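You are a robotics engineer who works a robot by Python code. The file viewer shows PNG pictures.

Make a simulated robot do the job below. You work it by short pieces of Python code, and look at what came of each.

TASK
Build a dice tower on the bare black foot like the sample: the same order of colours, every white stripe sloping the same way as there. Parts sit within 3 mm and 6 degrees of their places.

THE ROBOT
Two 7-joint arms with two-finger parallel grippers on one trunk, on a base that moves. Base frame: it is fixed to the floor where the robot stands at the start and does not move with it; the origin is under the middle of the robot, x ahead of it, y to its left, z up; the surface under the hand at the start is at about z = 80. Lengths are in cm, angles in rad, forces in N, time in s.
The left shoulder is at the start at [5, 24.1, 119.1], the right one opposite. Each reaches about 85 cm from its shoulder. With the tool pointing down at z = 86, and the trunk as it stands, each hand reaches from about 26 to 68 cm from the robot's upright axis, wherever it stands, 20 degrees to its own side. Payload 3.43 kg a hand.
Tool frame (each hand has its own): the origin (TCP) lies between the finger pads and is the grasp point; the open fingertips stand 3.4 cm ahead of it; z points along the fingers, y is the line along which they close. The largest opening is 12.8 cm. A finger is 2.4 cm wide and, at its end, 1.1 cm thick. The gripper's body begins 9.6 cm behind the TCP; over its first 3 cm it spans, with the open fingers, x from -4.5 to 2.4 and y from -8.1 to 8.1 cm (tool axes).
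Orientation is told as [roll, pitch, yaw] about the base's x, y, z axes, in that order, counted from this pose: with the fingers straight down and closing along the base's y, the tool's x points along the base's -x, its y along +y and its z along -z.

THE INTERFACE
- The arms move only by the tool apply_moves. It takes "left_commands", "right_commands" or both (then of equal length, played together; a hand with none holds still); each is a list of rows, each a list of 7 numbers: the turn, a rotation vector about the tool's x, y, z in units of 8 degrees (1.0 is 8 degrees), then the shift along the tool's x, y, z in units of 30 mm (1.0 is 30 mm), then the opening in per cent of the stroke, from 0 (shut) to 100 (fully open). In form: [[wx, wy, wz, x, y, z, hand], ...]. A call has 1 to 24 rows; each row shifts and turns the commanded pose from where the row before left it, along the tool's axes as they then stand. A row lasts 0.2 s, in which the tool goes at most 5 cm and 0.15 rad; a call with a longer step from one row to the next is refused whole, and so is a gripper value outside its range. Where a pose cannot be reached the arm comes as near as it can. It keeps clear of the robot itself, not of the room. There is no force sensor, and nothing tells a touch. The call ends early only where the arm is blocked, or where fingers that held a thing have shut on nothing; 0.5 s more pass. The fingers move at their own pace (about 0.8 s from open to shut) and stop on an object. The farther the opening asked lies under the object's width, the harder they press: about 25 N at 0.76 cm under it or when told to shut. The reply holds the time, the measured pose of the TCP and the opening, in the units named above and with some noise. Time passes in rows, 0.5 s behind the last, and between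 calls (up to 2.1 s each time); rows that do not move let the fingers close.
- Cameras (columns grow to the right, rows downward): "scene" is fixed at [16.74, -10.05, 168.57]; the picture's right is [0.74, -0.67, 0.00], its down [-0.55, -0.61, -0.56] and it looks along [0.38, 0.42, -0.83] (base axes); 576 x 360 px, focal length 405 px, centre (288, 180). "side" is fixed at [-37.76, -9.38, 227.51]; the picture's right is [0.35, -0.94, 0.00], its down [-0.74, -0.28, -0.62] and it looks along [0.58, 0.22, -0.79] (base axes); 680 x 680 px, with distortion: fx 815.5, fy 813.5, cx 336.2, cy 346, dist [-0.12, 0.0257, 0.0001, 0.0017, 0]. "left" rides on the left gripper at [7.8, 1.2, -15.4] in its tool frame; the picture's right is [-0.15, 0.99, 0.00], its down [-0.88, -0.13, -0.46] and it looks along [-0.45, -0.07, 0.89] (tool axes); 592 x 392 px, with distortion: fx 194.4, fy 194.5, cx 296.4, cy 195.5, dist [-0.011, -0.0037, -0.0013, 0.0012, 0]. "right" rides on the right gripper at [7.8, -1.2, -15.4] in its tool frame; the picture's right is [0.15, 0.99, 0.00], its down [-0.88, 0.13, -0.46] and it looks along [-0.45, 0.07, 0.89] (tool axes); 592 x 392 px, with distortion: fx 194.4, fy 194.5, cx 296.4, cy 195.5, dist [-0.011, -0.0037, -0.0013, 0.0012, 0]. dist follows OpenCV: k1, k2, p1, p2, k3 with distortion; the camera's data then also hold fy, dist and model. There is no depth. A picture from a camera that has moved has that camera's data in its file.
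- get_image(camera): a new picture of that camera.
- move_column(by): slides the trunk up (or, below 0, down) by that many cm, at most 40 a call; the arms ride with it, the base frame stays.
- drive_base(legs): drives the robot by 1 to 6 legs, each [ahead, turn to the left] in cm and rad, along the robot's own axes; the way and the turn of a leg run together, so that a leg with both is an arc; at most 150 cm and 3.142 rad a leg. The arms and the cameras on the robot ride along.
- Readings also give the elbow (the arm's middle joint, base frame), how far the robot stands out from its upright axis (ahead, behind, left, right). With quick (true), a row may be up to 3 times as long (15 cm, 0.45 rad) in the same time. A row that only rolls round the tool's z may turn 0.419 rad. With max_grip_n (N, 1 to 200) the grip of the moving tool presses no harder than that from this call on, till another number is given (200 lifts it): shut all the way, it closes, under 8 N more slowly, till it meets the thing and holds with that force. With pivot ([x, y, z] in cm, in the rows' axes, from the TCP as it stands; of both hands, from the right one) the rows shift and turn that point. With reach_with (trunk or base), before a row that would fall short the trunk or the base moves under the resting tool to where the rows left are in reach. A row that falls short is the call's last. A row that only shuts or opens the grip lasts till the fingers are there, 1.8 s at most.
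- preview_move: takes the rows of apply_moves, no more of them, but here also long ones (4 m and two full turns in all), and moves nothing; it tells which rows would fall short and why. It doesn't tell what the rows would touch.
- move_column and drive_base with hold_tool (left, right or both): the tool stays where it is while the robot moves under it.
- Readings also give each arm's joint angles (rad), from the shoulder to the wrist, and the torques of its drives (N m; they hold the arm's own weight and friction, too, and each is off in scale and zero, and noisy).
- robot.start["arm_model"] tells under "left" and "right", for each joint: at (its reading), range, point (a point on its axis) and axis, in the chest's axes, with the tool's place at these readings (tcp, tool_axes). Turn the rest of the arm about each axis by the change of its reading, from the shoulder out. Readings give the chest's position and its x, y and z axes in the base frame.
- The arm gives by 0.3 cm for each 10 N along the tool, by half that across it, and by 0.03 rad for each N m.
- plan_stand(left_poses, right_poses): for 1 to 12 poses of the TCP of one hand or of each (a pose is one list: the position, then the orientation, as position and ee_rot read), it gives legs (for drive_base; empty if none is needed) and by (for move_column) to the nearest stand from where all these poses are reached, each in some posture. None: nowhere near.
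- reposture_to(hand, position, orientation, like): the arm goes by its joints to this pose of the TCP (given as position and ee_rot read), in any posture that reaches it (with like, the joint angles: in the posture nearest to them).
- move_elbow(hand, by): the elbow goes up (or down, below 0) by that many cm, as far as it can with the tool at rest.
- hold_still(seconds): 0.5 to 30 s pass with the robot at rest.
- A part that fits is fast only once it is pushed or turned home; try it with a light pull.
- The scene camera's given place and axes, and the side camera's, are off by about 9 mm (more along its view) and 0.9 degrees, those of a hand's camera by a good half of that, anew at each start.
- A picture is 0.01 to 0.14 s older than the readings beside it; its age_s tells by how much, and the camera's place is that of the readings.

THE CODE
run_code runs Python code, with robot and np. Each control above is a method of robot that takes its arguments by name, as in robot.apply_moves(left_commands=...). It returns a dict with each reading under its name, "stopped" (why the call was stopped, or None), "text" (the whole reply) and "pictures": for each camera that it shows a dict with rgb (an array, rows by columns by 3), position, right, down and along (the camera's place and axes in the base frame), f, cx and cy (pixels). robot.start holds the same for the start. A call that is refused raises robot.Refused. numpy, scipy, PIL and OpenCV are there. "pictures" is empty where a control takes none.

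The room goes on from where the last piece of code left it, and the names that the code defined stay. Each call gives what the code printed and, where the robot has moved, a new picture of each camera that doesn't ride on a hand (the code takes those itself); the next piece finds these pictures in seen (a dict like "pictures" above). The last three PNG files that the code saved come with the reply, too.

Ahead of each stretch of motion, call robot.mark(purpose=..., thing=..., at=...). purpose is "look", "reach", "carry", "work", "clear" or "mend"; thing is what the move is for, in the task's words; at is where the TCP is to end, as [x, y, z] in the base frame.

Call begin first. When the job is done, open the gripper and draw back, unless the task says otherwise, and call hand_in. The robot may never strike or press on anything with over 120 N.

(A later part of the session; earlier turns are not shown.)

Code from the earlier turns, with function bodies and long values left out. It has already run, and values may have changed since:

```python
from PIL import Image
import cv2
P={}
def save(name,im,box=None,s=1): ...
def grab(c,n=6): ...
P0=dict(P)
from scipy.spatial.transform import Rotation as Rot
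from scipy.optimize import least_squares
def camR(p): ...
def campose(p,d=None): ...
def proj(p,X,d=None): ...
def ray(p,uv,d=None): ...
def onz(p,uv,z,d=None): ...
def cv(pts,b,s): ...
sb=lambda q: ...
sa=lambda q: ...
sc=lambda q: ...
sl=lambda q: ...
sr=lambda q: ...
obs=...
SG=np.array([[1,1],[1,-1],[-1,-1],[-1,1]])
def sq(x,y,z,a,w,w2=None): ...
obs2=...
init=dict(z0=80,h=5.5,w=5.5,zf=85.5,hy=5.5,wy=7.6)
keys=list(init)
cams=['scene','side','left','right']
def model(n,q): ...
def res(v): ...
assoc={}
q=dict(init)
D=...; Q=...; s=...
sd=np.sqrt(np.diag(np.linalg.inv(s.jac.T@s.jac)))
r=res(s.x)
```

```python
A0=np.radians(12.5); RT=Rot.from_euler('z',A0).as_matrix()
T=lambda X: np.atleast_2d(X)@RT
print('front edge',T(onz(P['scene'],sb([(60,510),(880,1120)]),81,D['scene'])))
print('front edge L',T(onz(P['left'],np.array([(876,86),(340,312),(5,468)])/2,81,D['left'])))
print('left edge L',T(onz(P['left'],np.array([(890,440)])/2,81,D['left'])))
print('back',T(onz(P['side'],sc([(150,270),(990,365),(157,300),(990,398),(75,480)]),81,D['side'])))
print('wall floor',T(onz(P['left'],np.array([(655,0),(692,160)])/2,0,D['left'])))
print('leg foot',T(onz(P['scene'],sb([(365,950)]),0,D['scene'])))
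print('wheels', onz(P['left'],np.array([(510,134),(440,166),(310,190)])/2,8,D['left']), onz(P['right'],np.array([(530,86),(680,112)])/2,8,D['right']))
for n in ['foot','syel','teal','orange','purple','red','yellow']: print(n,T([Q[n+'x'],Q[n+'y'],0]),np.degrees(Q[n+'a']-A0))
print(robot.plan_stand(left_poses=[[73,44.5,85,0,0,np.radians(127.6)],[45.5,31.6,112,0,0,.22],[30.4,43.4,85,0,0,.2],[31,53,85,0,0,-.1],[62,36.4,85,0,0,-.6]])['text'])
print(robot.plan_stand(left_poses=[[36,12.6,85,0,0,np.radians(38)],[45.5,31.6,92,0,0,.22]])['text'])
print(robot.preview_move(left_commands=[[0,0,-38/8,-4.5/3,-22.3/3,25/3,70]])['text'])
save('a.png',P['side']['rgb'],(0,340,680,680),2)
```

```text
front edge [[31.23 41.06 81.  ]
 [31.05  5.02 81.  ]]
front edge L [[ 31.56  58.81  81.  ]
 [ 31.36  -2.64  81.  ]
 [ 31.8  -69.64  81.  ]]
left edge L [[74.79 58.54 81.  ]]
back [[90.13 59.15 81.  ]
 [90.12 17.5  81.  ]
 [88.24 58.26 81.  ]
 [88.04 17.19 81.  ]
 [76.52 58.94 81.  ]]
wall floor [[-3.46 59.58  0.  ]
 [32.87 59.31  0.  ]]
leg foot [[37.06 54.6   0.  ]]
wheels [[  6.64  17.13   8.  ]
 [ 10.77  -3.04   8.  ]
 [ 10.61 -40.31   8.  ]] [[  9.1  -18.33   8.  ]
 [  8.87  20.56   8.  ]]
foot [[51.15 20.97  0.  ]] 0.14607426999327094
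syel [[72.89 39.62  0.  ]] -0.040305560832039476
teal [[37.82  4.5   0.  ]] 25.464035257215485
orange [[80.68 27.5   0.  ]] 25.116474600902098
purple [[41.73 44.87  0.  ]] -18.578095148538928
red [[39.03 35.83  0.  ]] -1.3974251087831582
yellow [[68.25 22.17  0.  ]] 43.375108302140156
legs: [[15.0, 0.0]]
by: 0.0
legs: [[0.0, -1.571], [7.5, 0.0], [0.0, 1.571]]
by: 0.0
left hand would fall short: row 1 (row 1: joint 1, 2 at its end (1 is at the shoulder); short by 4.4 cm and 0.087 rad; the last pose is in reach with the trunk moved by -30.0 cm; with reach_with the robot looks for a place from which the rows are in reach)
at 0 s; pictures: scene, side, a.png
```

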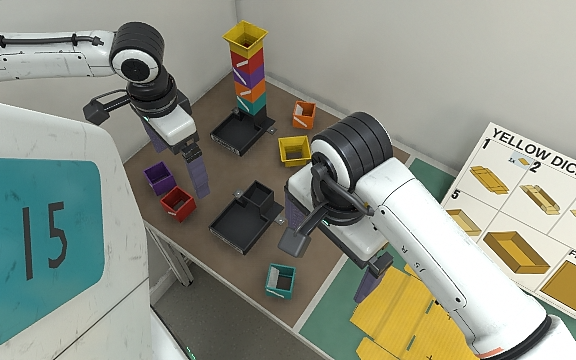

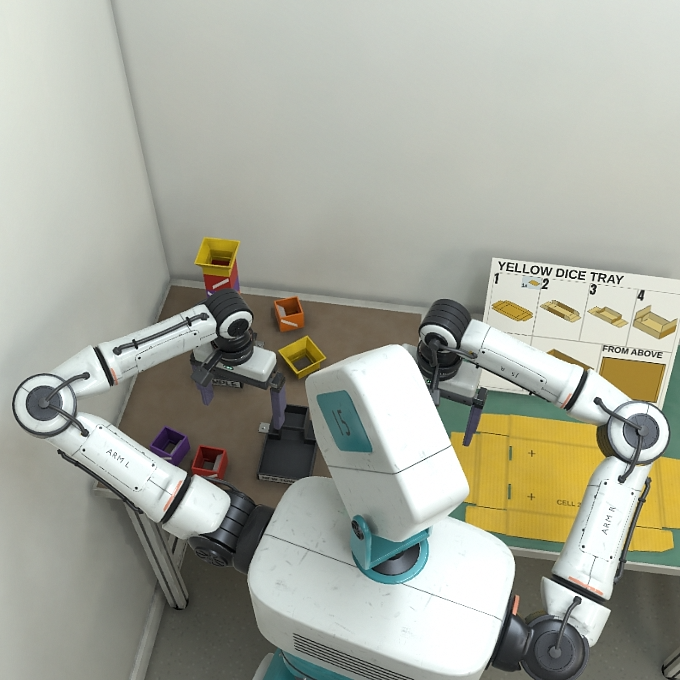

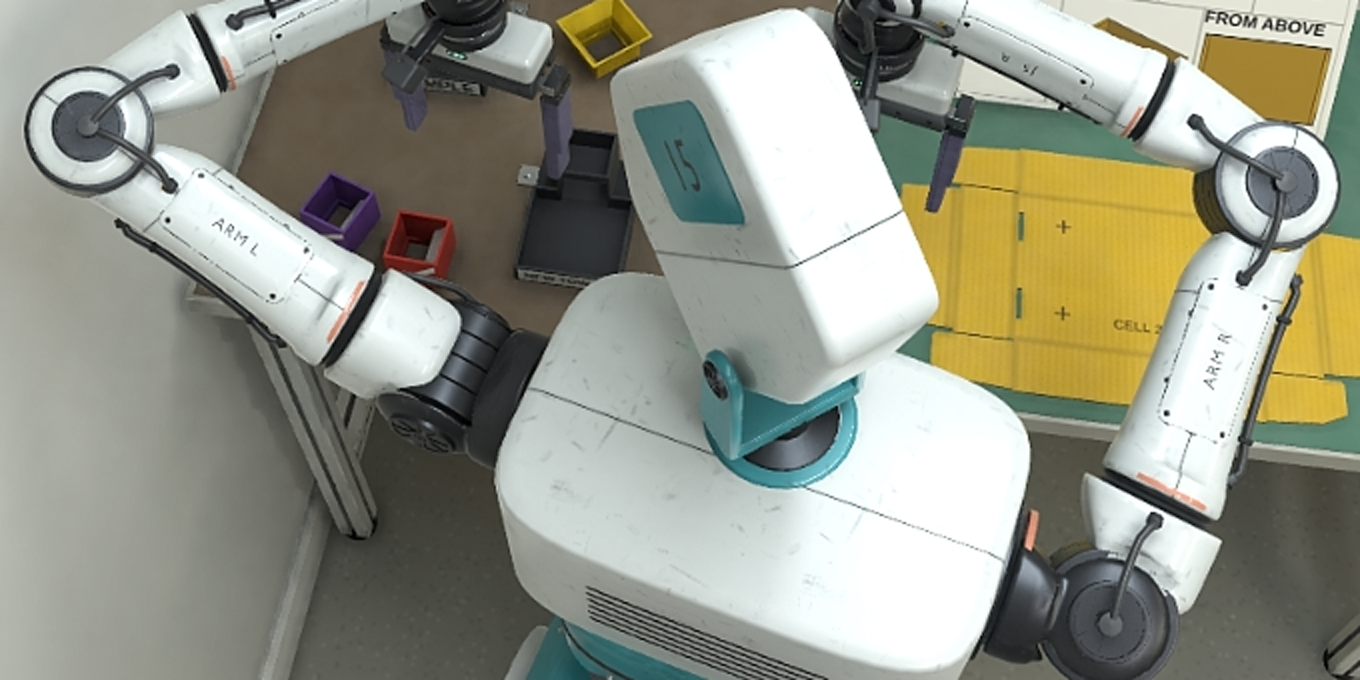

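```python
AM=robot.start['arm_model']
def fk(q,hand='left'):
    m=AM[hand]; R=np.eye(3); t=np.zeros(3); pts=[]; axs=[]
    for i in range(7):
        p=np.array(m['point'][i]); a=np.array(m['axis'][i]); a=a/np.linalg.norm(a)
        pts.append(R@p+t); axs.append(R@a)
        Ri=Rot.from_rotvec(a*(q[i]-m['at'][i])).as_matrix()
        t=t+R@(p-Ri@p); R=R@Ri
    return R@np.array(m['tcp'])+t, R@np.array(m['tool_axes']).T, np.array(pts), np.array(axs)
R0=np.diag([-1.,1,-1])
def Rtool(rpy): return Rot.from_euler('xyz',rpy).as_matrix()@R0
def Ryaw(deg): return Rtool([0,0,np.radians(deg)])
def ik(p,R,q0,st,hand='left',it=60,qn=None):
    Rb=Rot.from_euler('z',st[2]).as_matrix(); p=Rb.T@(np.array(p)-[st[0],st[1],st[3]]); R=Rb.T@R
    lo,hi=np.array(AM[hand]['range']).T; q=np.array(q0,float)
    for k in range(it):
        t,Rr,pts,axs=fk(q,hand)
        e=np.r_[(p-t)/30,Rot.from_matrix(R@Rr.T).as_rotvec()]
        if np.linalg.norm(e)<1e-4: break
        J=np.r_[np.cross(axs,t-pts).T/30,axs.T]
        dq=J.T@np.linalg.solve(J@J.T+1e-4*np.eye(6),e)
        bad=((q<=lo+.03)&(dq<0))|((q>=hi-.03)&(dq>0))
        if bad.any():
            J[:,bad]=0; dq=J.T@np.linalg.solve(J@J.T+1e-3*np.eye(6),e)
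        dq*=min(1,0.3/np.abs(dq).max()); q=np.clip(q+dq,lo+.03,hi-.03)
    return q,np.linalg.norm(e), pts@Rb.T+[st[0],st[1],st[3]]
tg=dict(teal=([36,12.6,85],38),f1=([45.5,31.6,91],12.6),orange=([73,44.5,85],127.6),f2=([45.5,31.6,96],-77.4),purple=([31,53,85],84),f3=([45.5,31.6,101],-77.4),red=([30.4,43.4,85],11),f4=([45.5,31.6,106],12.6),yellow=([62,36.4,85],56),f5=([45.5,31.6,112],12.6))
for st in [(15,0,0,119.2),(12,-2,-.2,119.2),(9,-2,-.4,119.2),(9,-2,-.4,109)]:
    print(st)
    for n,(p,y) in tg.items():
        q,e,pts=ik(p,Ryaw(y),[1.4,.7,-1.4,1.6,1.5,-1.57,.6] if 0 else [1.5,.7,-1.5,1.6,1.5,-1.57,.6],st)
        print('  ',n,q,round(e,3),'elbow',T(pts[3])[0])
```

```text
(15, 0, 0, 119.2)
   teal [ 1.16  0.65 -1.72  2.48  1.07 -1.6   2.52] 0.031 elbow [ 51.49  30.85 108.53]
   f1 [ 1.37  1.43 -1.54  2.36  1.43 -1.47  1.16] 0.0 elbow [ 37.49  47.52 117.95]
   orange [ 1.33  0.75 -1.46  0.8   1.48 -1.41  2.27] 0.0 elbow [ 51.83  33.38 113.65]
   f2 [ 1.5   1.44 -1.48  2.37  1.58 -1.59 -0.41] 0.0 elbow [ 37.31  47.62 118.95]
   purple [ 1.23  2.16 -1.8   2.14  1.45 -1.04  1.47] 0.0 elbow [ 16.17  48.69 123.99]
   f3 [ 1.61  1.42 -1.39  2.35  1.73 -1.72 -0.4 ] 0.0 elbow [ 37.74  47.42 119.8 ]
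   red [ 1.15  2.13 -1.82  2.45  1.22 -1.03  0.59] 0.0 elbow [ 17.32  48.87 124.71]
   f4 [ 1.71  1.38 -1.31  2.3   1.87 -1.85  1.19] 0.0 elbow [ 38.75  46.89 120.83]
   yellow [ 1.3   1.07 -1.53  1.62  1.43 -1.37  1.54] 0.0 elbow [ 46.11  41.32 114.74]
   f5 [ 1.9   1.31 -1.31  2.2   2.01 -1.98  1.22] 0.0 elbow [ 40.17  45.92 122.95]
(12, -2, -0.2, 119.2)
   teal [ 1.17  0.93 -1.73  2.48  1.1  -1.49  2.46] 0.109 elbow [ 52.1   29.53 111.02]
   f1 [ 1.35  1.77 -1.56  2.37  1.45 -1.39  1.03] 0.0 elbow [ 34.38  45.25 120.15]
   orange [ 1.29  1.02 -1.47  0.82  1.56 -1.37  2.21] 0.0 elbow [ 51.71  31.7  114.52]
   f2 [ 1.49  1.79 -1.48  2.39  1.59 -1.56 -0.55] 0.0 elbow [ 33.75  45.44 119.78]
   purple [ 1.27  2.37 -1.89  2.04  1.53 -1.    1.31] 0.0 elbow [ 16.42  44.59 124.8 ]
   f3 [ 1.61  1.77 -1.38  2.37  1.73 -1.73 -0.54] 0.0 elbow [ 34.31  45.29 119.43]
   red [ 1.16  2.38 -1.91  2.37  1.31 -0.92  0.42] 0.0 elbow [ 16.89  44.21 127.07]
   f4 [ 1.72  1.71 -1.28  2.31  1.86 -1.9   1.07] 0.0 elbow [ 35.93  44.77 119.41]
   yellow [ 1.26  1.36 -1.54  1.64  1.49 -1.3   1.47] 0.0 elbow [ 45.21  39.45 116.68]
   f5 [ 0.86  1.7  -0.27  2.21  2.02 -1.98  1.08] 0.0 elbow [ 36.89  44.17 122.94]
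(9, -2, -0.4, 119.2)
   teal [ 1.17  1.19 -1.76  2.48  1.11 -1.38  2.42] 0.161 elbow [ 52.59  28.59 113.56]
   f1 [ 1.34  2.07 -1.61  2.37  1.47 -1.32  0.94] 0.0 elbow [ 32.43  43.19 122.14]
   orange [ 1.25  1.27 -1.52  0.83  1.68 -1.32  2.17] 0.0 elbow [ 51.85  30.36 115.83]
   f2 [ 1.48  2.1  -1.5   2.39  1.6  -1.54 -0.66] 0.0 elbow [ 31.34  43.49 120.6 ]
   purple [ 1.05  2.49 -1.98  1.96  1.76 -0.75  1.17] 0.0 elbow [ 21.22  41.41 130.27]
   f3 [ 1.61  2.07 -1.37  2.37  1.73 -1.74 -0.64] 0.0 elbow [ 31.99  43.41 119.11]
   red [ 0.99  2.53 -1.99  2.31  1.42 -0.69  0.34] 0.0 elbow [ 20.69  40.62 131.89]
   f4 [ 1.71  2.   -1.25  2.32  1.85 -1.94  0.98] 0.0 elbow [ 34.11  42.93 118.26]
   yellow [ 1.25  1.61 -1.6   1.65  1.56 -1.22  1.42] 0.0 elbow [ 44.93  37.79 118.92]
   f5 [ 1.33  1.99 -0.76  2.21  2.03 -1.96  0.97] 0.0 elbow [ 34.31  42.61 123.36]
(9, -2, -0.4, 109)
   teal [ 1.66  1.19 -1.7   2.48  1.69 -1.56  2.35] 0.244 elbow [ 53.56  27.91 109.85]
   f1 [ 1.6   2.07 -1.36  2.37  1.73 -1.74  0.93] 0.0 elbow [ 32.    43.41 109.08]
   orange [ 1.48  1.33 -1.45  0.92  1.53 -1.58  2.21] 0.0 elbow [ 51.11  31.68 108.37]
   f2 [ 1.73  1.99 -1.25  2.31  1.85 -1.95 -0.59] 0.0 elbow [ 34.3   42.88 107.86]
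   purple [ 0.27  2.54 -1.77  1.97  2.83 -0.59  0.4 ] 0.335 elbow [ 35.31  30.16 133.21]
   f3 [ 1.41  1.98 -0.84  2.23  2.   -1.97 -0.59] 0.0 elbow [ 34.56  42.67 112.12]
   red [ 0.03  2.54 -1.67  2.3   2.83 -0.27 -1.05] 0.152 elbow [ 34.76  30.58 133.1 ]
   f4 [ 1.07  2.04 -0.47  2.12  2.14 -1.97  0.94] 0.0 elbow [ 33.83  41.96 116.93]
   yellow [ 1.45  1.67 -1.47  1.71  1.58 -1.55  1.42] 0.0 elbow [ 43.43  38.83 109.34]
   f5 [ 0.8   2.18 -0.2   1.96  2.27 -1.98  0.85] 0.0 elbow [ 32.16  40.21 122.56]
at 0 s; pictures: none, as the robot has not moved
```

```python
robot.mark(purpose='reach',thing='teal part',at=[36,12.6,86])
r=robot.drive_base(legs=[[0,-0.25]])
print(r['text'])
P1={c:grab(c) for c in cams}
for c in cams: print(c,P1[c]['position'])
save('a.png',P1['left']['rgb'],None,2)
```

```text
time: 1.6
left_position: [38.96, 25.95, 110.23]
left_ee_rot: [0.002, -0.001, -0.247]
left_gripper_width: 12.78
left_joint angles: [0.033, 2.04, 0.272, 2.169, 2.126, -1.541, 0.648]
left_joint torques: [5.7, 7.64, 4.95, -2.74, 0.04, -0.02, 0.0]
left_elbow: [18.68, 48.55, 133.83]
right_position: [36.76, -6.47, 114.97]
right_ee_rot: [0.0, 0.0, -0.248]
right_gripper_width: 12.8
right_joint angles: [2.035, 0.138, -1.477, 1.559, -1.108, 1.723, -1.663]
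right_joint torques: [12.51, 0.76, 6.84, -3.49, -0.13, -0.07, 0.07]
right_elbow: [25.18, -33.77, 133.38]
trunk travel left (down, up): [-36.2, 3.9]
robot x, y, heading: [0.09, -0.02, -0.248]
stands out: [41.7, 28.0, 58.9, 31.8]
chest position: [-0.04, 0.03, 119.2]
chest axes: [[0.9694, -0.2456, -0.0001], [0.2456, 0.9694, 0.0002], [0.0001, -0.0003, 1.0]]
scene [ 16.74 -10.05 168.57]
side [-37.76  -9.38 227.51]
left [ 31.84  28.74 125.51]
right [ 28.83  -5.58 130.39]
at 2 s; pictures: scene, side, a.png
```

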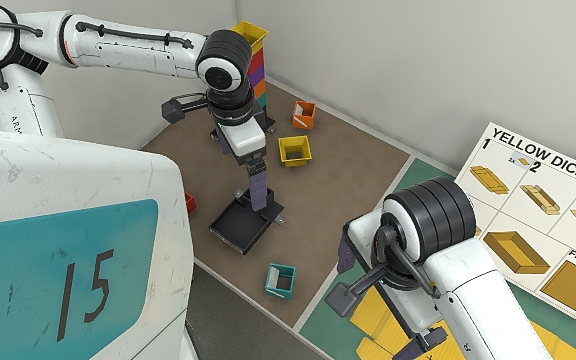

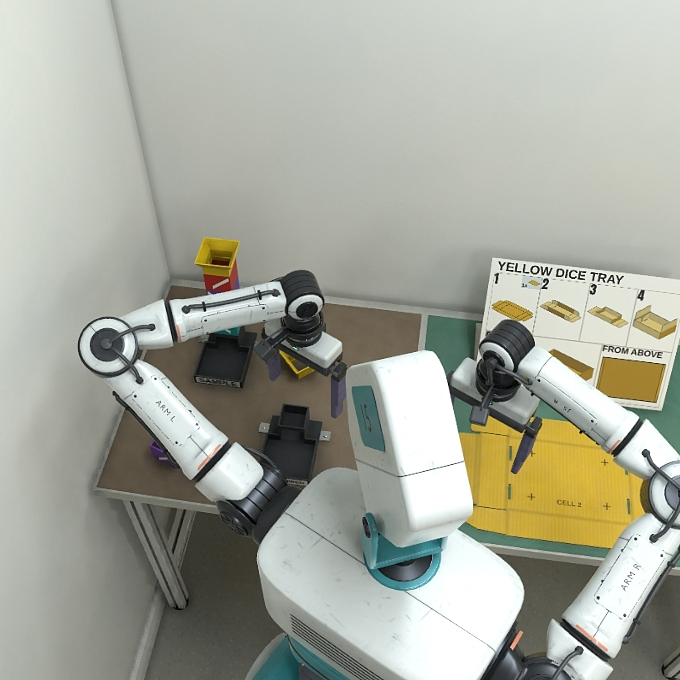

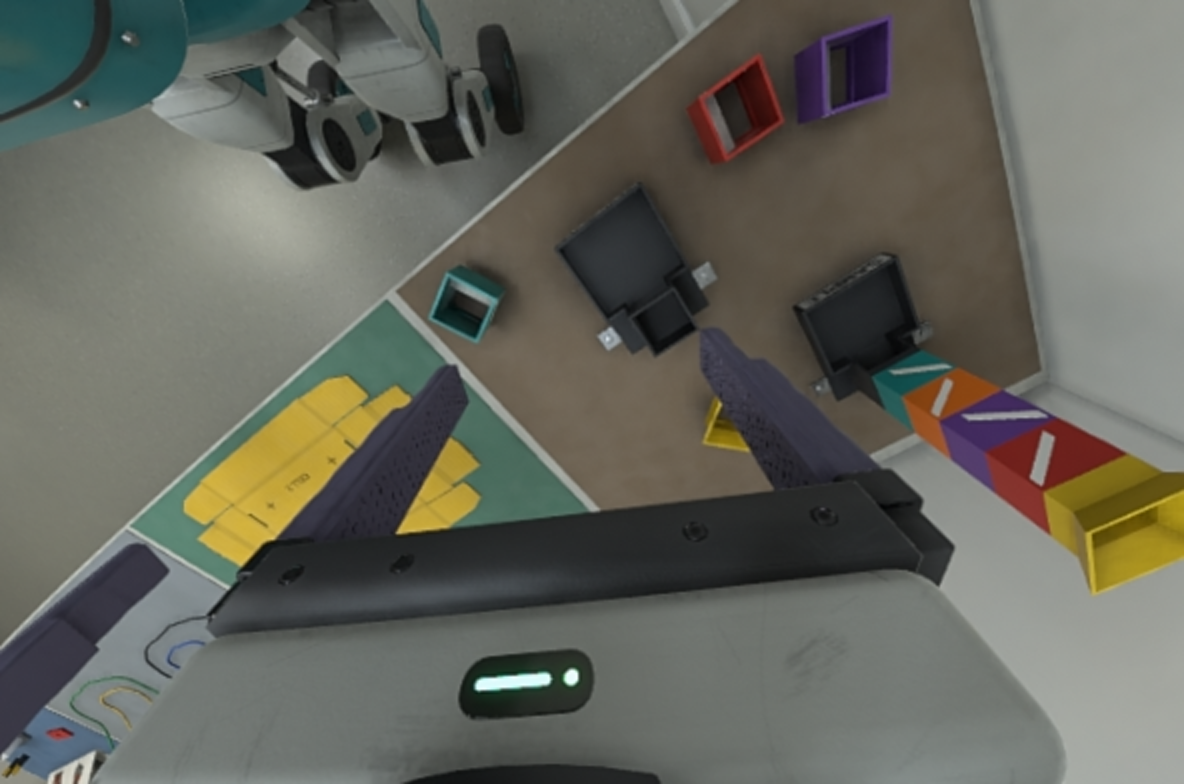

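```python
rr=robot.get_image(camera='left'); print(rr.keys())
print(np.array([robot.get_image(camera='left')['pictures']['left']['position'] for i in range(6)]))
st1=(0,0,-0.248,119.2)
qc=np.array(r['left_joint angles'])
qt,e,pts=ik([36,12.6,93],Ryaw(-52),[1.3,.8,-1.5,2.2,1.5,-1.57,.6],st1); print(qt,e)
for s_ in np.linspace(0,1,9):
    t,R,pts,_=fk(qc+(qt-qc)*s_); Rb=Rot.from_euler('z',st1[2]).as_matrix()
    print(Rb@t+[0,0,119.2],(Rb@R)[:,2],'wrist',Rb@pts[5]+[0,0,119.2],'elbow uv',T(Rb@pts[3]+[0,0,119.2])[0])
for p,y in [([36,12.6,85],-52),([45.5,31.6,95],-77.4),([45.5,31.6,90],-77.4)]:
    print(ik(p,Ryaw(y),qt,st1)[:2])
```

```text
dict_keys(['stopped', 'text', 'taken', 'pictures'])
[[ 31.84  28.74 125.51]
 [ 31.84  28.74 125.51]
 [ 31.84  28.74 125.51]
 [ 31.84  28.74 125.51]
 [ 31.84  28.74 125.51]
 [ 31.84  28.74 125.51]]
[ 1.37  1.03 -1.46  2.35  1.46 -1.6   0.66] 1.5029316600726604e-07
[ 38.97  26.   110.29] [-0. -0. -1.] wrist [ 38.99  26.   133.89] elbow uv [ 28.92  43.13 133.75]
[ 38.74  27.89 107.52] [-0.01 -0.06 -1.  ] wrist [ 39.02  29.2  131.08] elbow uv [ 28.29  45.41 129.9 ]
[ 38.39  27.99 104.35] [-0.03 -0.11 -0.99] wrist [ 39.15  30.61 127.79] elbow uv [ 28.56  46.6  125.81]
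[ 38.04  26.5  101.25] [-0.06 -0.16 -0.99] wrist [ 39.42  30.18 124.52] elbow uv [ 29.72  46.68 121.89]
[37.68 23.85 98.57] [-0.08 -0.18 -0.98] wrist [ 39.67  28.1  121.69] elbow uv [ 31.66  45.7  118.53]
[37.25 20.58 96.46] [-0.1  -0.18 -0.98] wrist [ 39.64  24.77 119.56] elbow uv [ 34.17  43.77 116.06]
[36.73 17.29 94.91] [-0.1  -0.14 -0.98] wrist [ 39.08  20.69 118.15] elbow uv [ 37.    41.08 114.73]
[36.24 14.49 93.8 ] [-0.07 -0.08 -0.99] wrist [ 37.84  16.46 117.26] elbow uv [ 39.83  37.82 114.67]
[36.  12.6 93. ] [ 0. -0. -1.] wrist [ 36.   12.6 116.6] elbow uv [ 42.34  34.23 115.9 ]
(array([ 1.21,  1.  , -1.59,  2.28,  1.21, -1.46,  0.64]), np.float64(2.714818459214535e-07))
(array([ 1.4 ,  1.5 , -1.41,  2.01,  1.55, -1.57, -0.59]), np.float64(1.00764502079347e-07))
(array([ 1.31,  1.48, -1.49,  2.  ,  1.48, -1.42, -0.58]), np.float64(1.136202507369757e-07))
at 2 s; pictures: none, as the robot has not moved
```

```python
robot.mark(purpose='reach',thing='teal part',at=[36,12.6,86])
r=robot.reposture_to(hand='left',position=[36,12.7,94],orientation=[0,0,float(np.radians(-52))],like=[float(x) for x in qt])
print(r['text'])
P2={c:grab(c) for c in cams}; P2['left']['rd']=r
save('a.png',P2['left']['rgb'],None,2)
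save('b.png',P2['left']['rgb'],(220,100,520,260),5)
```

```text
time: 4.8
left_position: [35.97, 12.8, 94.06]
left_ee_rot: [-0.003, 0.002, -0.912]
left_gripper_width: 12.78
left_joint angles: [1.34, 1.028, -1.381, 2.356, 1.485, -1.648, 0.651]
left_joint torques: [8.96, 1.48, 5.26, 0.52, -0.04, 0.05, 0.04]
left_elbow: [33.82, 42.63, 115.38]
right_position: [36.75, -6.43, 114.98]
right_ee_rot: [0.0, 0.0, -0.248]
right_gripper_width: 12.8
right_joint angles: [2.033, 0.138, -1.477, 1.559, -1.108, 1.721, -1.663]
right_joint torques: [11.4, 1.77, 6.89, -3.13, -0.15, -0.02, -0.05]
right_elbow: [25.18, -33.77, 133.38]
trunk travel left (down, up): [-36.2, 3.9]
robot x, y, heading: [0.09, -0.02, -0.248]
stands out: [41.6, 28.0, 55.8, 31.8]
chest position: [-0.05, 0.06, 119.25]
chest axes: [[0.9693, -0.246, 0.0], [0.246, 0.9693, -0.0001], [0.0, 0.0001, 1.0]]
at 5 s; pictures: scene, side, a.png, b.png
```

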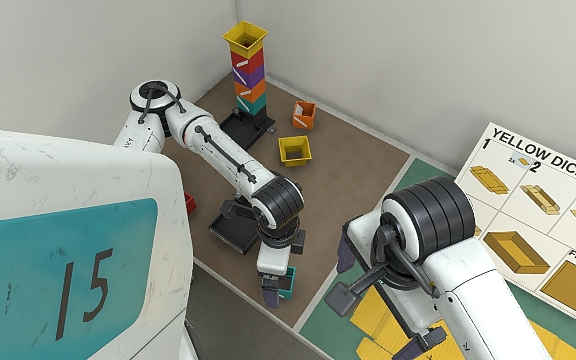

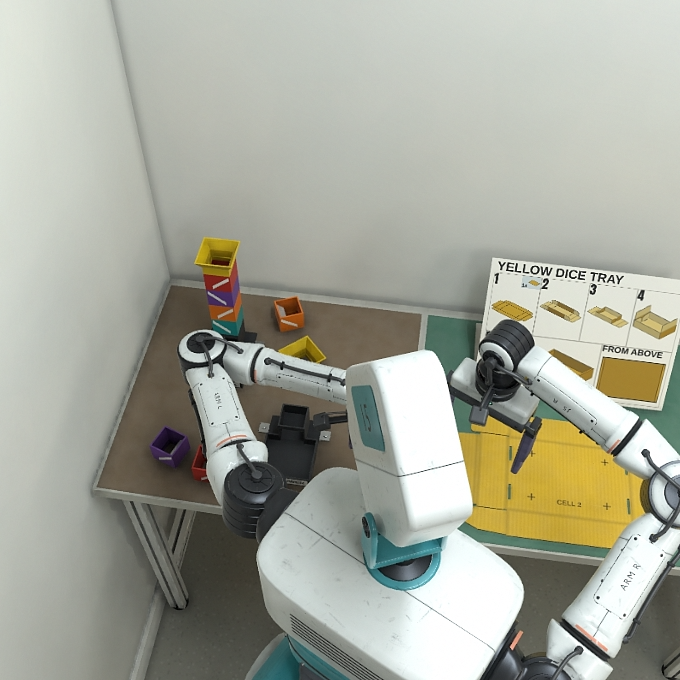

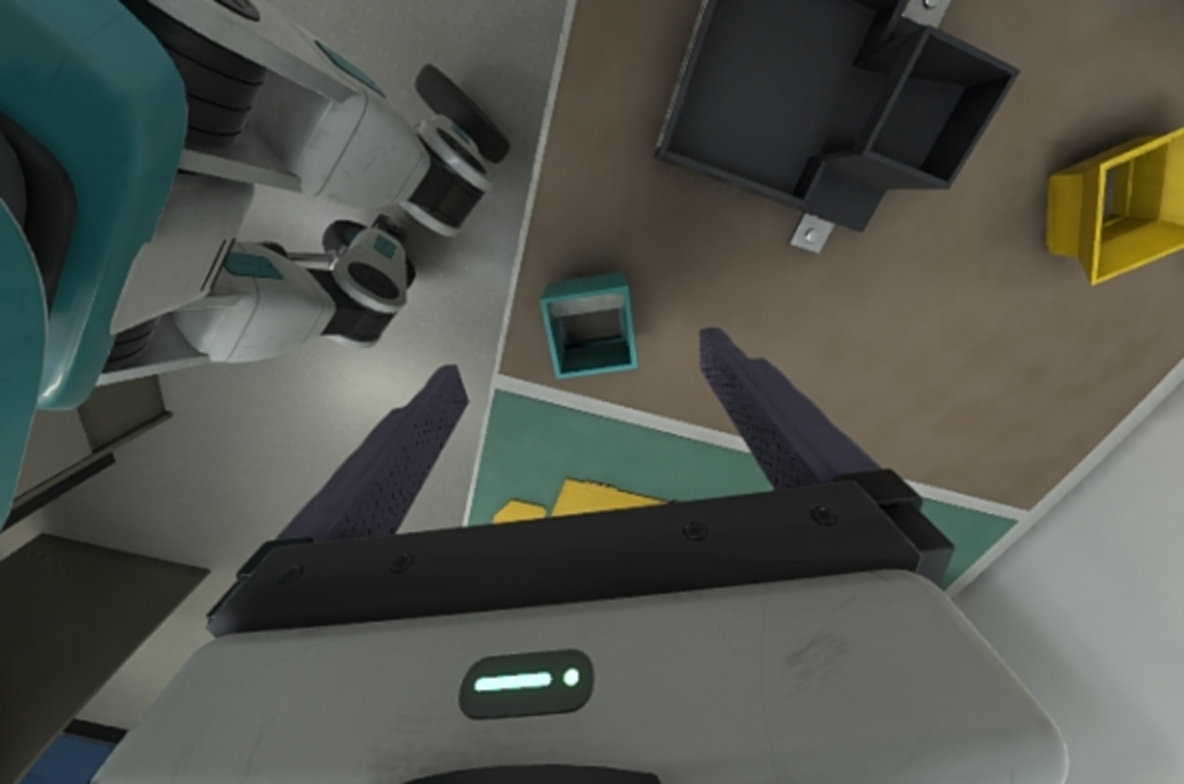

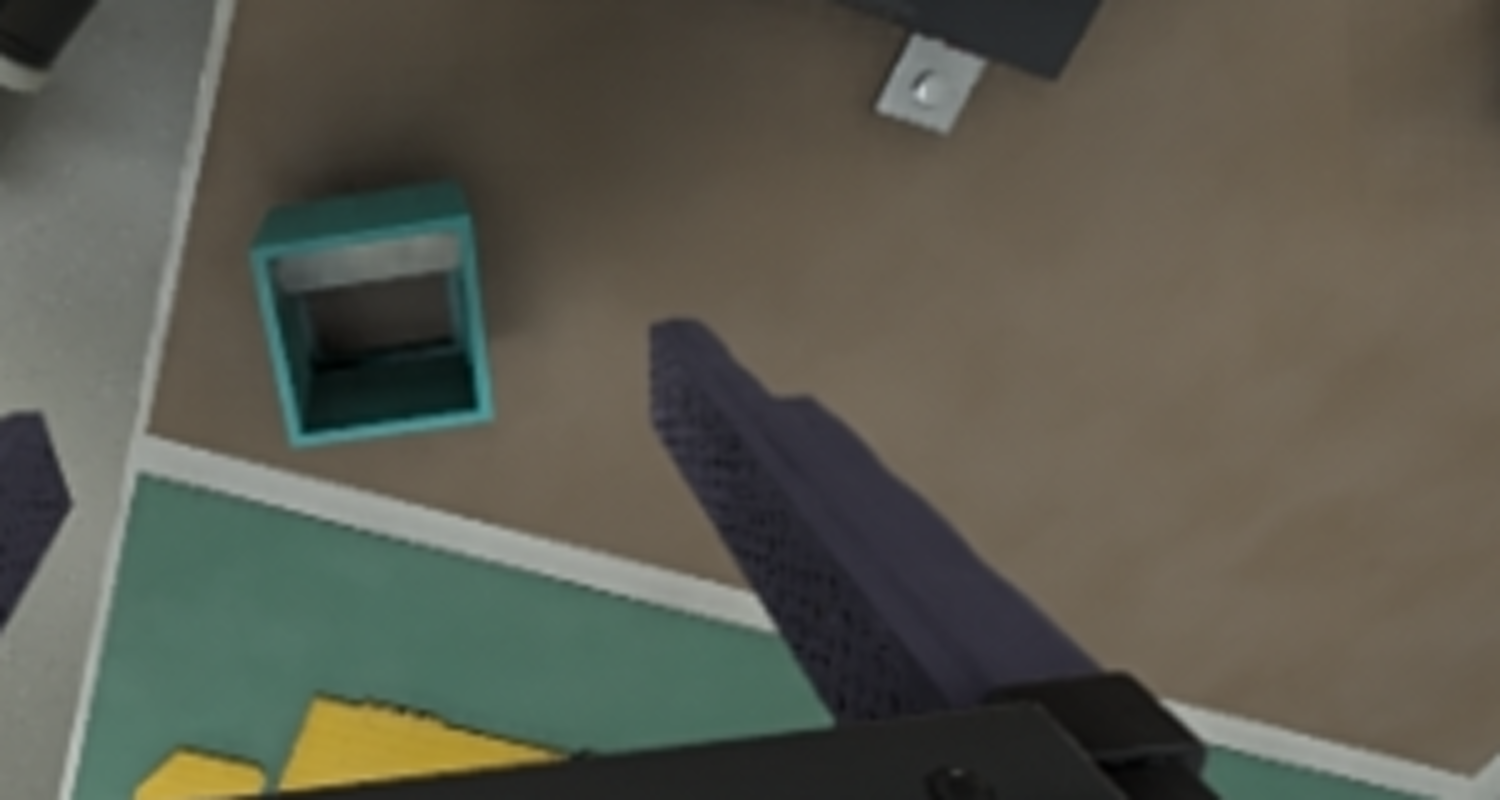

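```python
from scipy.ndimage import map_coordinates, gaussian_filter1d
from scipy.special import erf
def samp(p,X,d):
    sh=X.shape[:-1]; uv=proj(p,X.reshape(-1,3),d)
    if 'sp' not in p:
        from scipy.ndimage import spline_filter
        p['sp']=[spline_filter(p['rgbf'][...,k].astype(float),3) for k in range(3)]
    return np.stack([map_coordinates(p['sp'][k],[uv[:,1],uv[:,0]],order=3,prefilter=False,mode='mirror') for k in range(3)],-1).reshape(*sh,3)
def rect(p,pose,d,half=4.5,n=360):
    x,y,z,a=pose; g=(np.arange(n)+.5)/n*2*half-half
    V,U=np.meshgrid(-g,-g); c,s=np.cos(a),np.sin(a)
    return samp(p,np.stack([x+c*U-s*V,y+s*U+c*V,np.full_like(U,z)],-1),d)
def tile(ims,nc,name):
    while len(ims)%nc: ims.append(np.zeros_like(ims[0]))
    Image.fromarray(np.clip(np.vstack([np.hstack(ims[i:i+nc]) for i in range(0,len(ims),nc)]),0,255).astype(np.uint8)).save(name)
ims=[]
for n,z in [('teal',Q['z0']+Q['h']),('foot',Q['zf'])]:
    for p,c in [(P0,'left'),(P1,'left'),(P2,'left'),(P1,'right')]:
        im=rect(p[c],(Q[n+'x'],Q[n+'y'],z,Q[n+'a']),D[c])*(2.2 if n=='foot' else 1.3)
        im=np.ascontiguousarray(im)
        for i in (68,292):
            for j in (68,292): cv2.circle(im,(i,j),2,(255,0,0),-1)
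        ims.append(im)
tile(ims,4,'a.png')
save('b.png',np.clip(P2['left']['rgbf']*1.6,0,255).astype(np.uint8),(390,0,592,150),7)
save('c.png',np.clip(P2['left']['rgbf']*1.6,0,255).astype(np.uint8),(190,150,400,230),8)
```

```text
at 5 s; pictures: a.png, b.png, c.png
```

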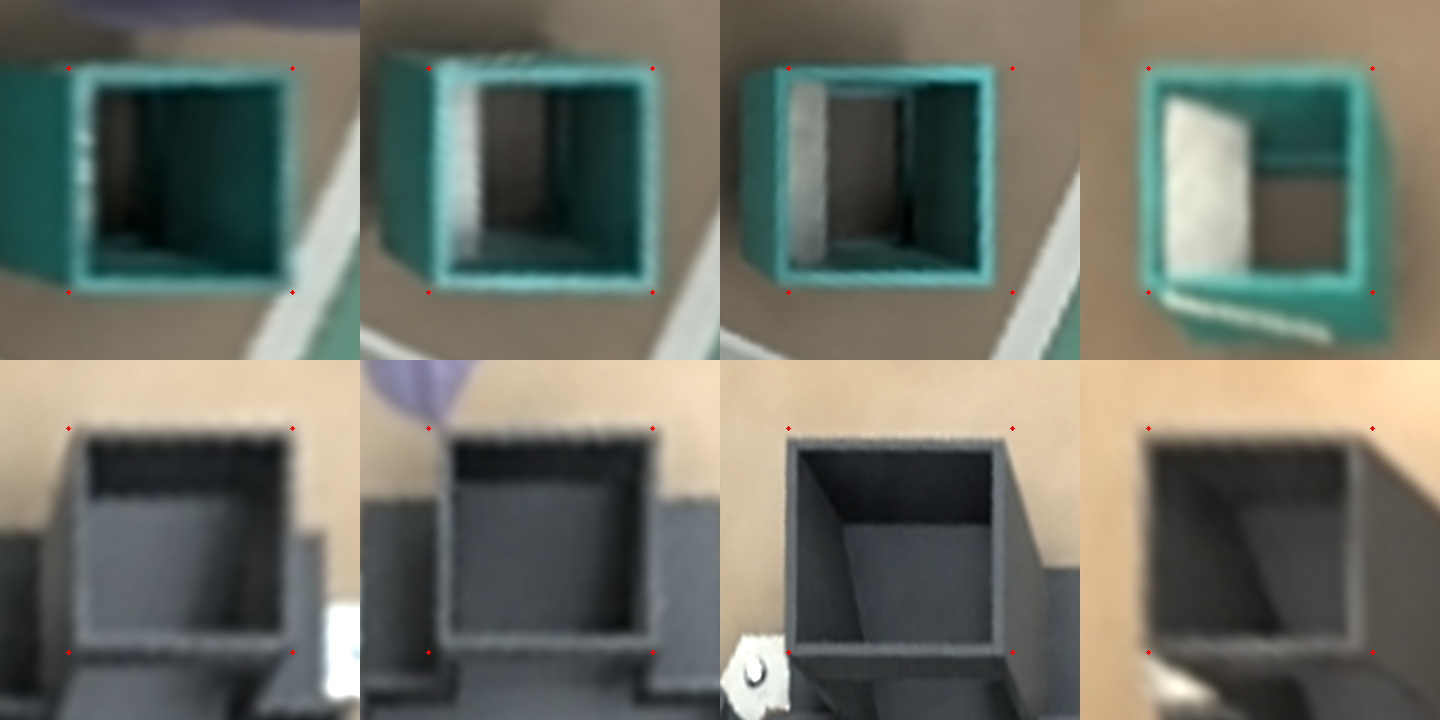

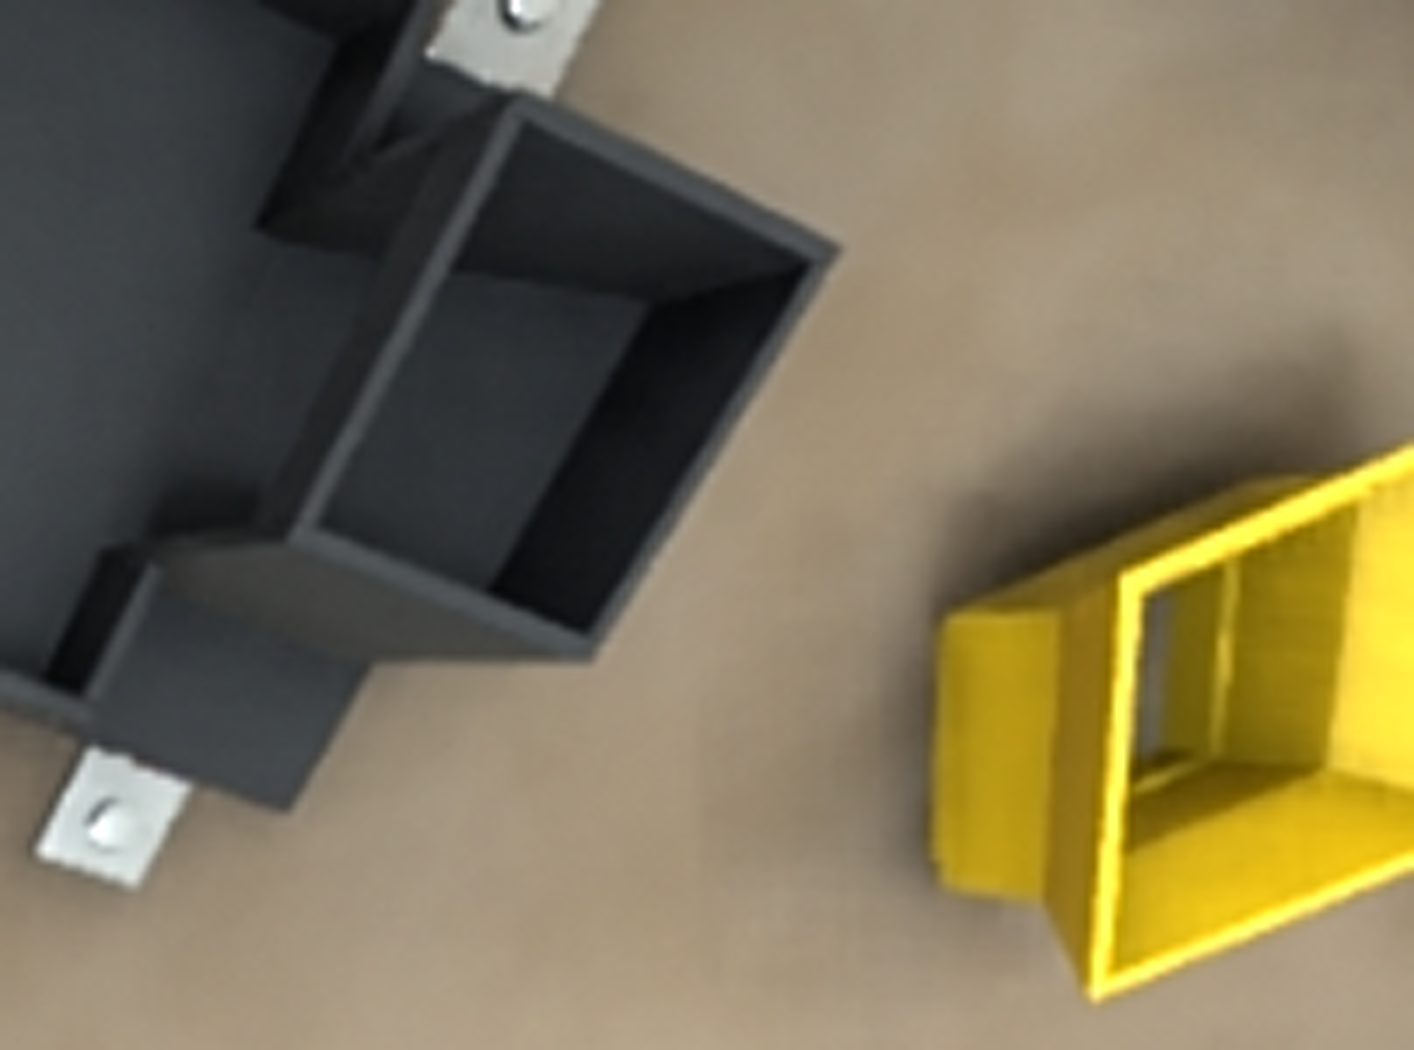

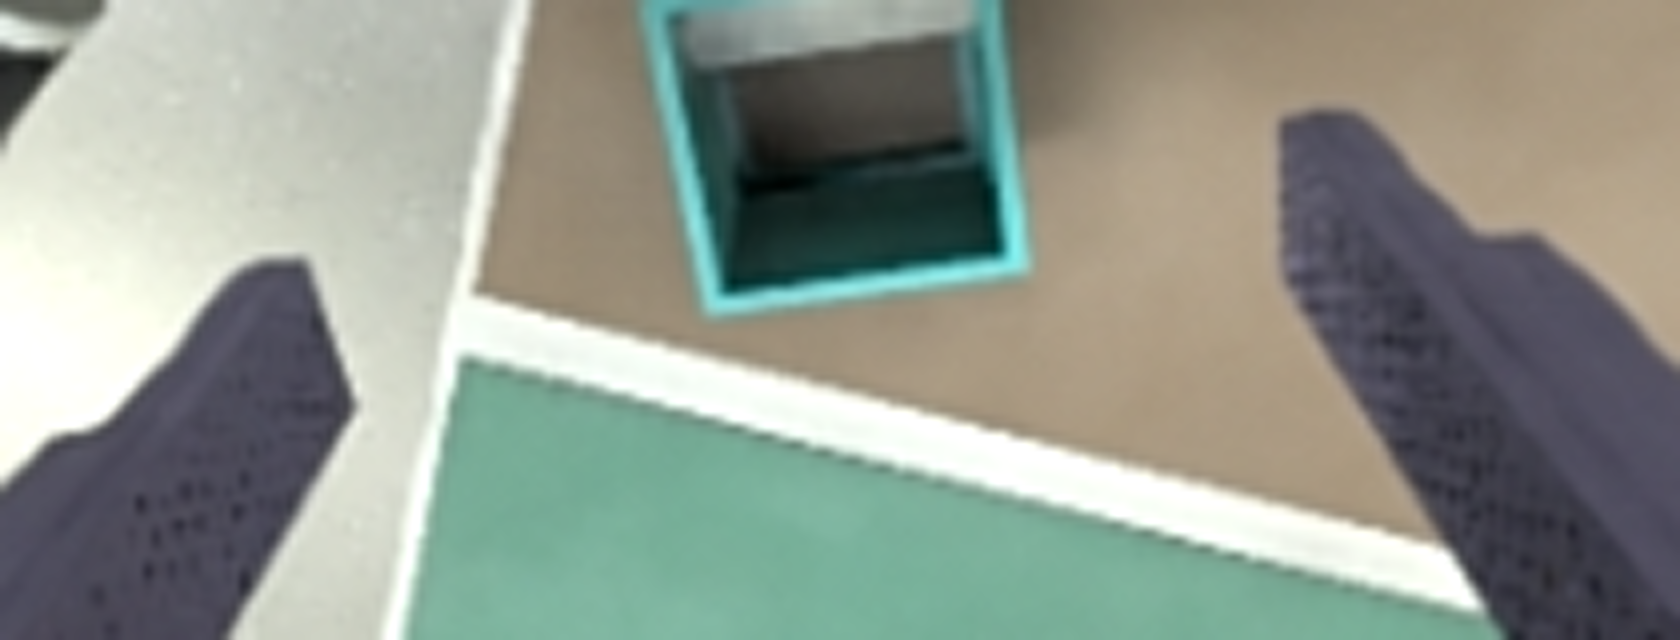

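```python
TW=0.3
def rimfit(p,pose,d,w,sides=(0,1,2,3),it=3,span=None,tw=None):
    # returns list of (side, uv) points on the rim's centre line; side k has outward normal at angle a+k*90deg
    tw=TW if tw is None else tw
    x,y,z,a=pose; off=np.zeros((4,2)); hc=w/2-tw/2; L=hc-0.55; nseg=4; sg=0.65
    for _ in range(it):
        data=[]
        for k in sides:
            n=np.array([np.cos(a+k*np.pi/2),np.sin(a+k*np.pi/2),0]); t=np.array([-n[1],n[0],0]); c0=np.array([x,y,z])+n*hc
            u=proj(p,np.array([c0,c0+n*.1,c0+t*.1]),d); e=u[2]-u[0]; e/=np.linalg.norm(e); g=u[1]-u[0]; cpp=.1/abs(g[0]*e[1]-g[1]*e[0])
            W=tw/2+2.2*cpp; dd=np.linspace(-W,W,21)
            lo,hi=(-L,L) if span is None or k not in span else span[k]
            for sgm in np.linspace(lo,hi,nseg*10).reshape(nseg,10):
                X=c0+sgm[:,None,None]*t+((off[k,0]+off[k,1]*sgm)[:,None]+dd[None])[...,None]*n
                data.append((k,sgm.mean(),cpp,dd,samp(p,X,d).mean(0)))
        def f(v):
            o=v[:8].reshape(4,2); N=len(data); A=np.zeros((N*21+N,3*N+1)); B=np.zeros((N*21+N,3))
            for i,(k,sm,cpp,dd,I) in enumerate(data):
                c=o[k,0]+o[k,1]*sm; S=lambda e:.5+.5*erf((dd-e)/(v[8]*cpp*1.414))
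                so,si=S(c+tw/2),S(c-tw/2)
                A[i*21:i*21+21,3*i:3*i+3]=np.c_[so,1-si,si-so]; B[i*21:i*21+21]=I
                A[N*21+i,3*i+2]=1.5; A[N*21+i,-1]=-1.5
            return np.r_[(A@np.linalg.solve(A.T@A+1e-9*np.eye(A.shape[1]),A.T@B)-B).ravel(),v[:8]*5,(v[8]-.65)*30]
        s=least_squares(f,np.r_[np.zeros(8),sg],diff_step=None,x_scale=.1); off+=np.clip(s.x[:8].reshape(4,2),-.25,.25); sg=s.x[8]
    out=[]
    for k in sides:
        n=np.array([np.cos(a+k*np.pi/2),np.sin(a+k*np.pi/2),0]); t=np.array([-n[1],n[0],0])
        lo,hi=(-L,L) if span is None or k not in span else span[k]
        for sm in (lo+.21*(hi-lo),lo+.79*(hi-lo)):
            out.append((k,proj(p,np.array([x,y,z])+n*(hc+off[k,0]+off[k,1]*sm)+t*sm,d)[0]))
    return out,off,sg,np.sqrt(np.mean(s.fun**2))
V={'scene':P0['scene'],'side':P0['side'],'left':P0['left'],'right':P0['right'],'side1':P1['side'],'left1':P1['left'],'right1':P1['right'],'left2':P2['left']}
camof=lambda v:v.rstrip('0123456789')
# camera in the tool frame, from a picture and its readings
Rt=Rtool(r['left_ee_rot']); pt=np.array(r['left_position']); pl=P2['left']
print(Rt.T@(pl['position']-pt),Rt.T@camR(pl))
Rt0=Rtool(robot.start['left_ee_rot']); print(Rt0.T@(P0['left']['position']-np.array(robot.start['left_position'])))
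TC=dict(f=pl['f'],fy=pl['fy'],cx=pl['cx'],cy=pl['cy'],dist=pl['dist'],position=(Rt.T@(pl['position']-pt)+Rt0.T@(P0['left']['position']-np.array(robot.start['left_position'])))/2)
for k in ['right','down','along']: TC[k]=(Rt.T@pl[k]+Rt0.T@P0['left'][k])/2
ftips=cv([(306,258),(357,405),(1280,122),(1283,275)],(190,150),8)
print(onz(TC,ftips,3.4))
cobs=obs2+[('left2','foot',cv([(515,88),(846,247),(595,660),(288,541)],(390,0),7)),('left2','teal',cv([(250,250),(469,212),(494,420),(291,448)],(220,100),5)),
 ('left2','yellow',cv([(1120,572),(1092,1001)],(390,0),7))]
robs=[]
def topof(n,q):
    X=model(n,q); return (q[n+'x'],q[n+'y'],X[0,2],q[n+'a']),(q['wy'] if n in('yellow','syel') else q['w'])
DV={}
def BA(cw=0.7,verbose=True):
    global Q,D,DV,sol
    hv=[v for v in V if camof(v) in('left','right')]
    As=[]
    for c,n,uv in cobs:
        pr=proj(V[c],model(n,Q),D[camof(c)]); As.append([np.argmin(np.linalg.norm(pr-u,axis=1)) for u in uv])
    def unpack(v):
        q=dict(zip(keys,v)); q['sp']=0; i=len(keys); Dc=dict(zip(cams,v[i:i+24].reshape(4,6))); E=v[i+26:].reshape(-1,6)
        dv={c:Dc[camof(c)]+(E[hv.index(c)] if c in hv else 0) for c in V}
        return q,Dc,dv,E,v[i+24:i+26]
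    def f(v):
        q,Dc,dv,E,(fw,fz)=unpack(v); out=[]
        for c,n,pts in robs:
            (x,y,z,a),w=topof(n,q); out.append(rimres(V[c],dv[c],(x,y,z,a),w,pts)/0.15)
        for (c,n,uv),A in zip(cobs,As): out.append(((proj(V[c],model(n,q),dv[c])[A]-uv)/cw).ravel())
        out.append(((proj(TC,np.array([[fw,-6.39,fz],[-fw,-6.39,fz],[fw,6.39,fz],[-fw,6.39,fz]]),Dc['left'])-ftips)/0.5).ravel()); out.append([(fz-3.4)/.1])
        out.append((np.array([Dc[c] for c in cams])/np.array([[.5,.5,.8,.009,.009,.009]]*2+[[.3,.3,.45,.005,.005,.005]]*2)).ravel())
        out.append((E/np.array([.05,.05,.05,.001,.001,.001])).ravel())
        return np.concatenate(out)
    sol=least_squares(f,np.r_[[Q[k] for k in keys],np.concatenate([D[c] for c in cams]),1,3.4,np.zeros(6*len(hv))],loss='soft_l1',x_scale='jac',max_nfev=40)
    Q,D,DV,E,ff=unpack(sol.x); sd=np.sqrt(np.diag(np.linalg.inv(sol.jac.T@sol.jac)))
    if verbose:
        print('; '.join(f"{k} {np.degrees(Q[k]) if k.endswith('a') else Q[k]:.2f}({e:.3f})" for k,e in zip(keys,sd)))
        for c in cams: print(c,D[c][:3],np.degrees(D[c][3:]))
        print('finger',ff,'rms',np.sqrt(np.mean(sol.fun**2)))
def rimres(p,d,pose,w,pts):
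    x,y,z,a=pose; ks=np.array([k for k,_ in pts]); uv=np.array([u for _,u in pts])
    X=onz(p,uv,z,d); n=np.c_[np.cos(a+ks*np.pi/2),np.sin(a+ks*np.pi/2),0*ks]; t=np.c_[-n[:,1],n[:,0],0*ks]
    e=((X-[x,y,z])*n).sum(1)-(w/2-TW/2)
    pr=proj(p,np.r_[X,X+.05*n,X+.05*t],d).reshape(3,-1,2); g=pr[1]-pr[0]; h=pr[2]-pr[0]; h/=np.linalg.norm(h,axis=1)[:,None]
    return e*np.abs(g[:,0]*h[:,1]-g[:,1]*h[:,0])/.05
BA()
```

```text
[  7.62   1.03 -15.34] [[-0.14 -0.88 -0.45]
 [ 0.99 -0.13 -0.07]
 [ 0.   -0.46  0.89]]
[  7.77   0.97 -15.48]
[[ 0.84 -7.32  3.4 ]
 [-1.39 -7.29  3.4 ]
 [ 0.84  5.37  3.4 ]
 [-1.28  5.37  3.4 ]]
z0 80.28(0.223); h 4.86(0.032); w 5.57(0.033); zf 85.77(0.224); hy 4.00(0.092); wy 7.76(0.072); purplex 31.50(0.144); purpley 53.89(0.140); purplea -6.06(0.013); redx 30.81(0.121); redy 44.31(0.112); reda 11.13(0.011); footx 46.14(0.132); footy 32.21(0.102); foota 12.92(0.008); tealx 36.52(0.087); tealy 12.96(0.098); teala 38.13(0.010); orangex 73.91(0.261); orangey 45.22(0.202); orangea 37.65(0.018); yellowx 62.76(0.217); yellowy 37.22(0.156); yellowa 55.57(0.011); syelx 63.52(0.226); syely 55.46(0.211); syela 12.46(0.010)
scene [ 0.59  0.43 -0.39] [-0.47  0.21  0.  ]
side [-0.02  0.08  0.02] [ 0.07 -0.14 -0.39]
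left [ 0.85 -0.37 -0.37] [-0.14  0.17  0.21]
right [0.   0.15 1.06] [-0.48 -0.17 -0.35]
finger [1.1  3.38] rms 0.5616653776809221
at 5 s; pictures: none, as the robot has not moved
```

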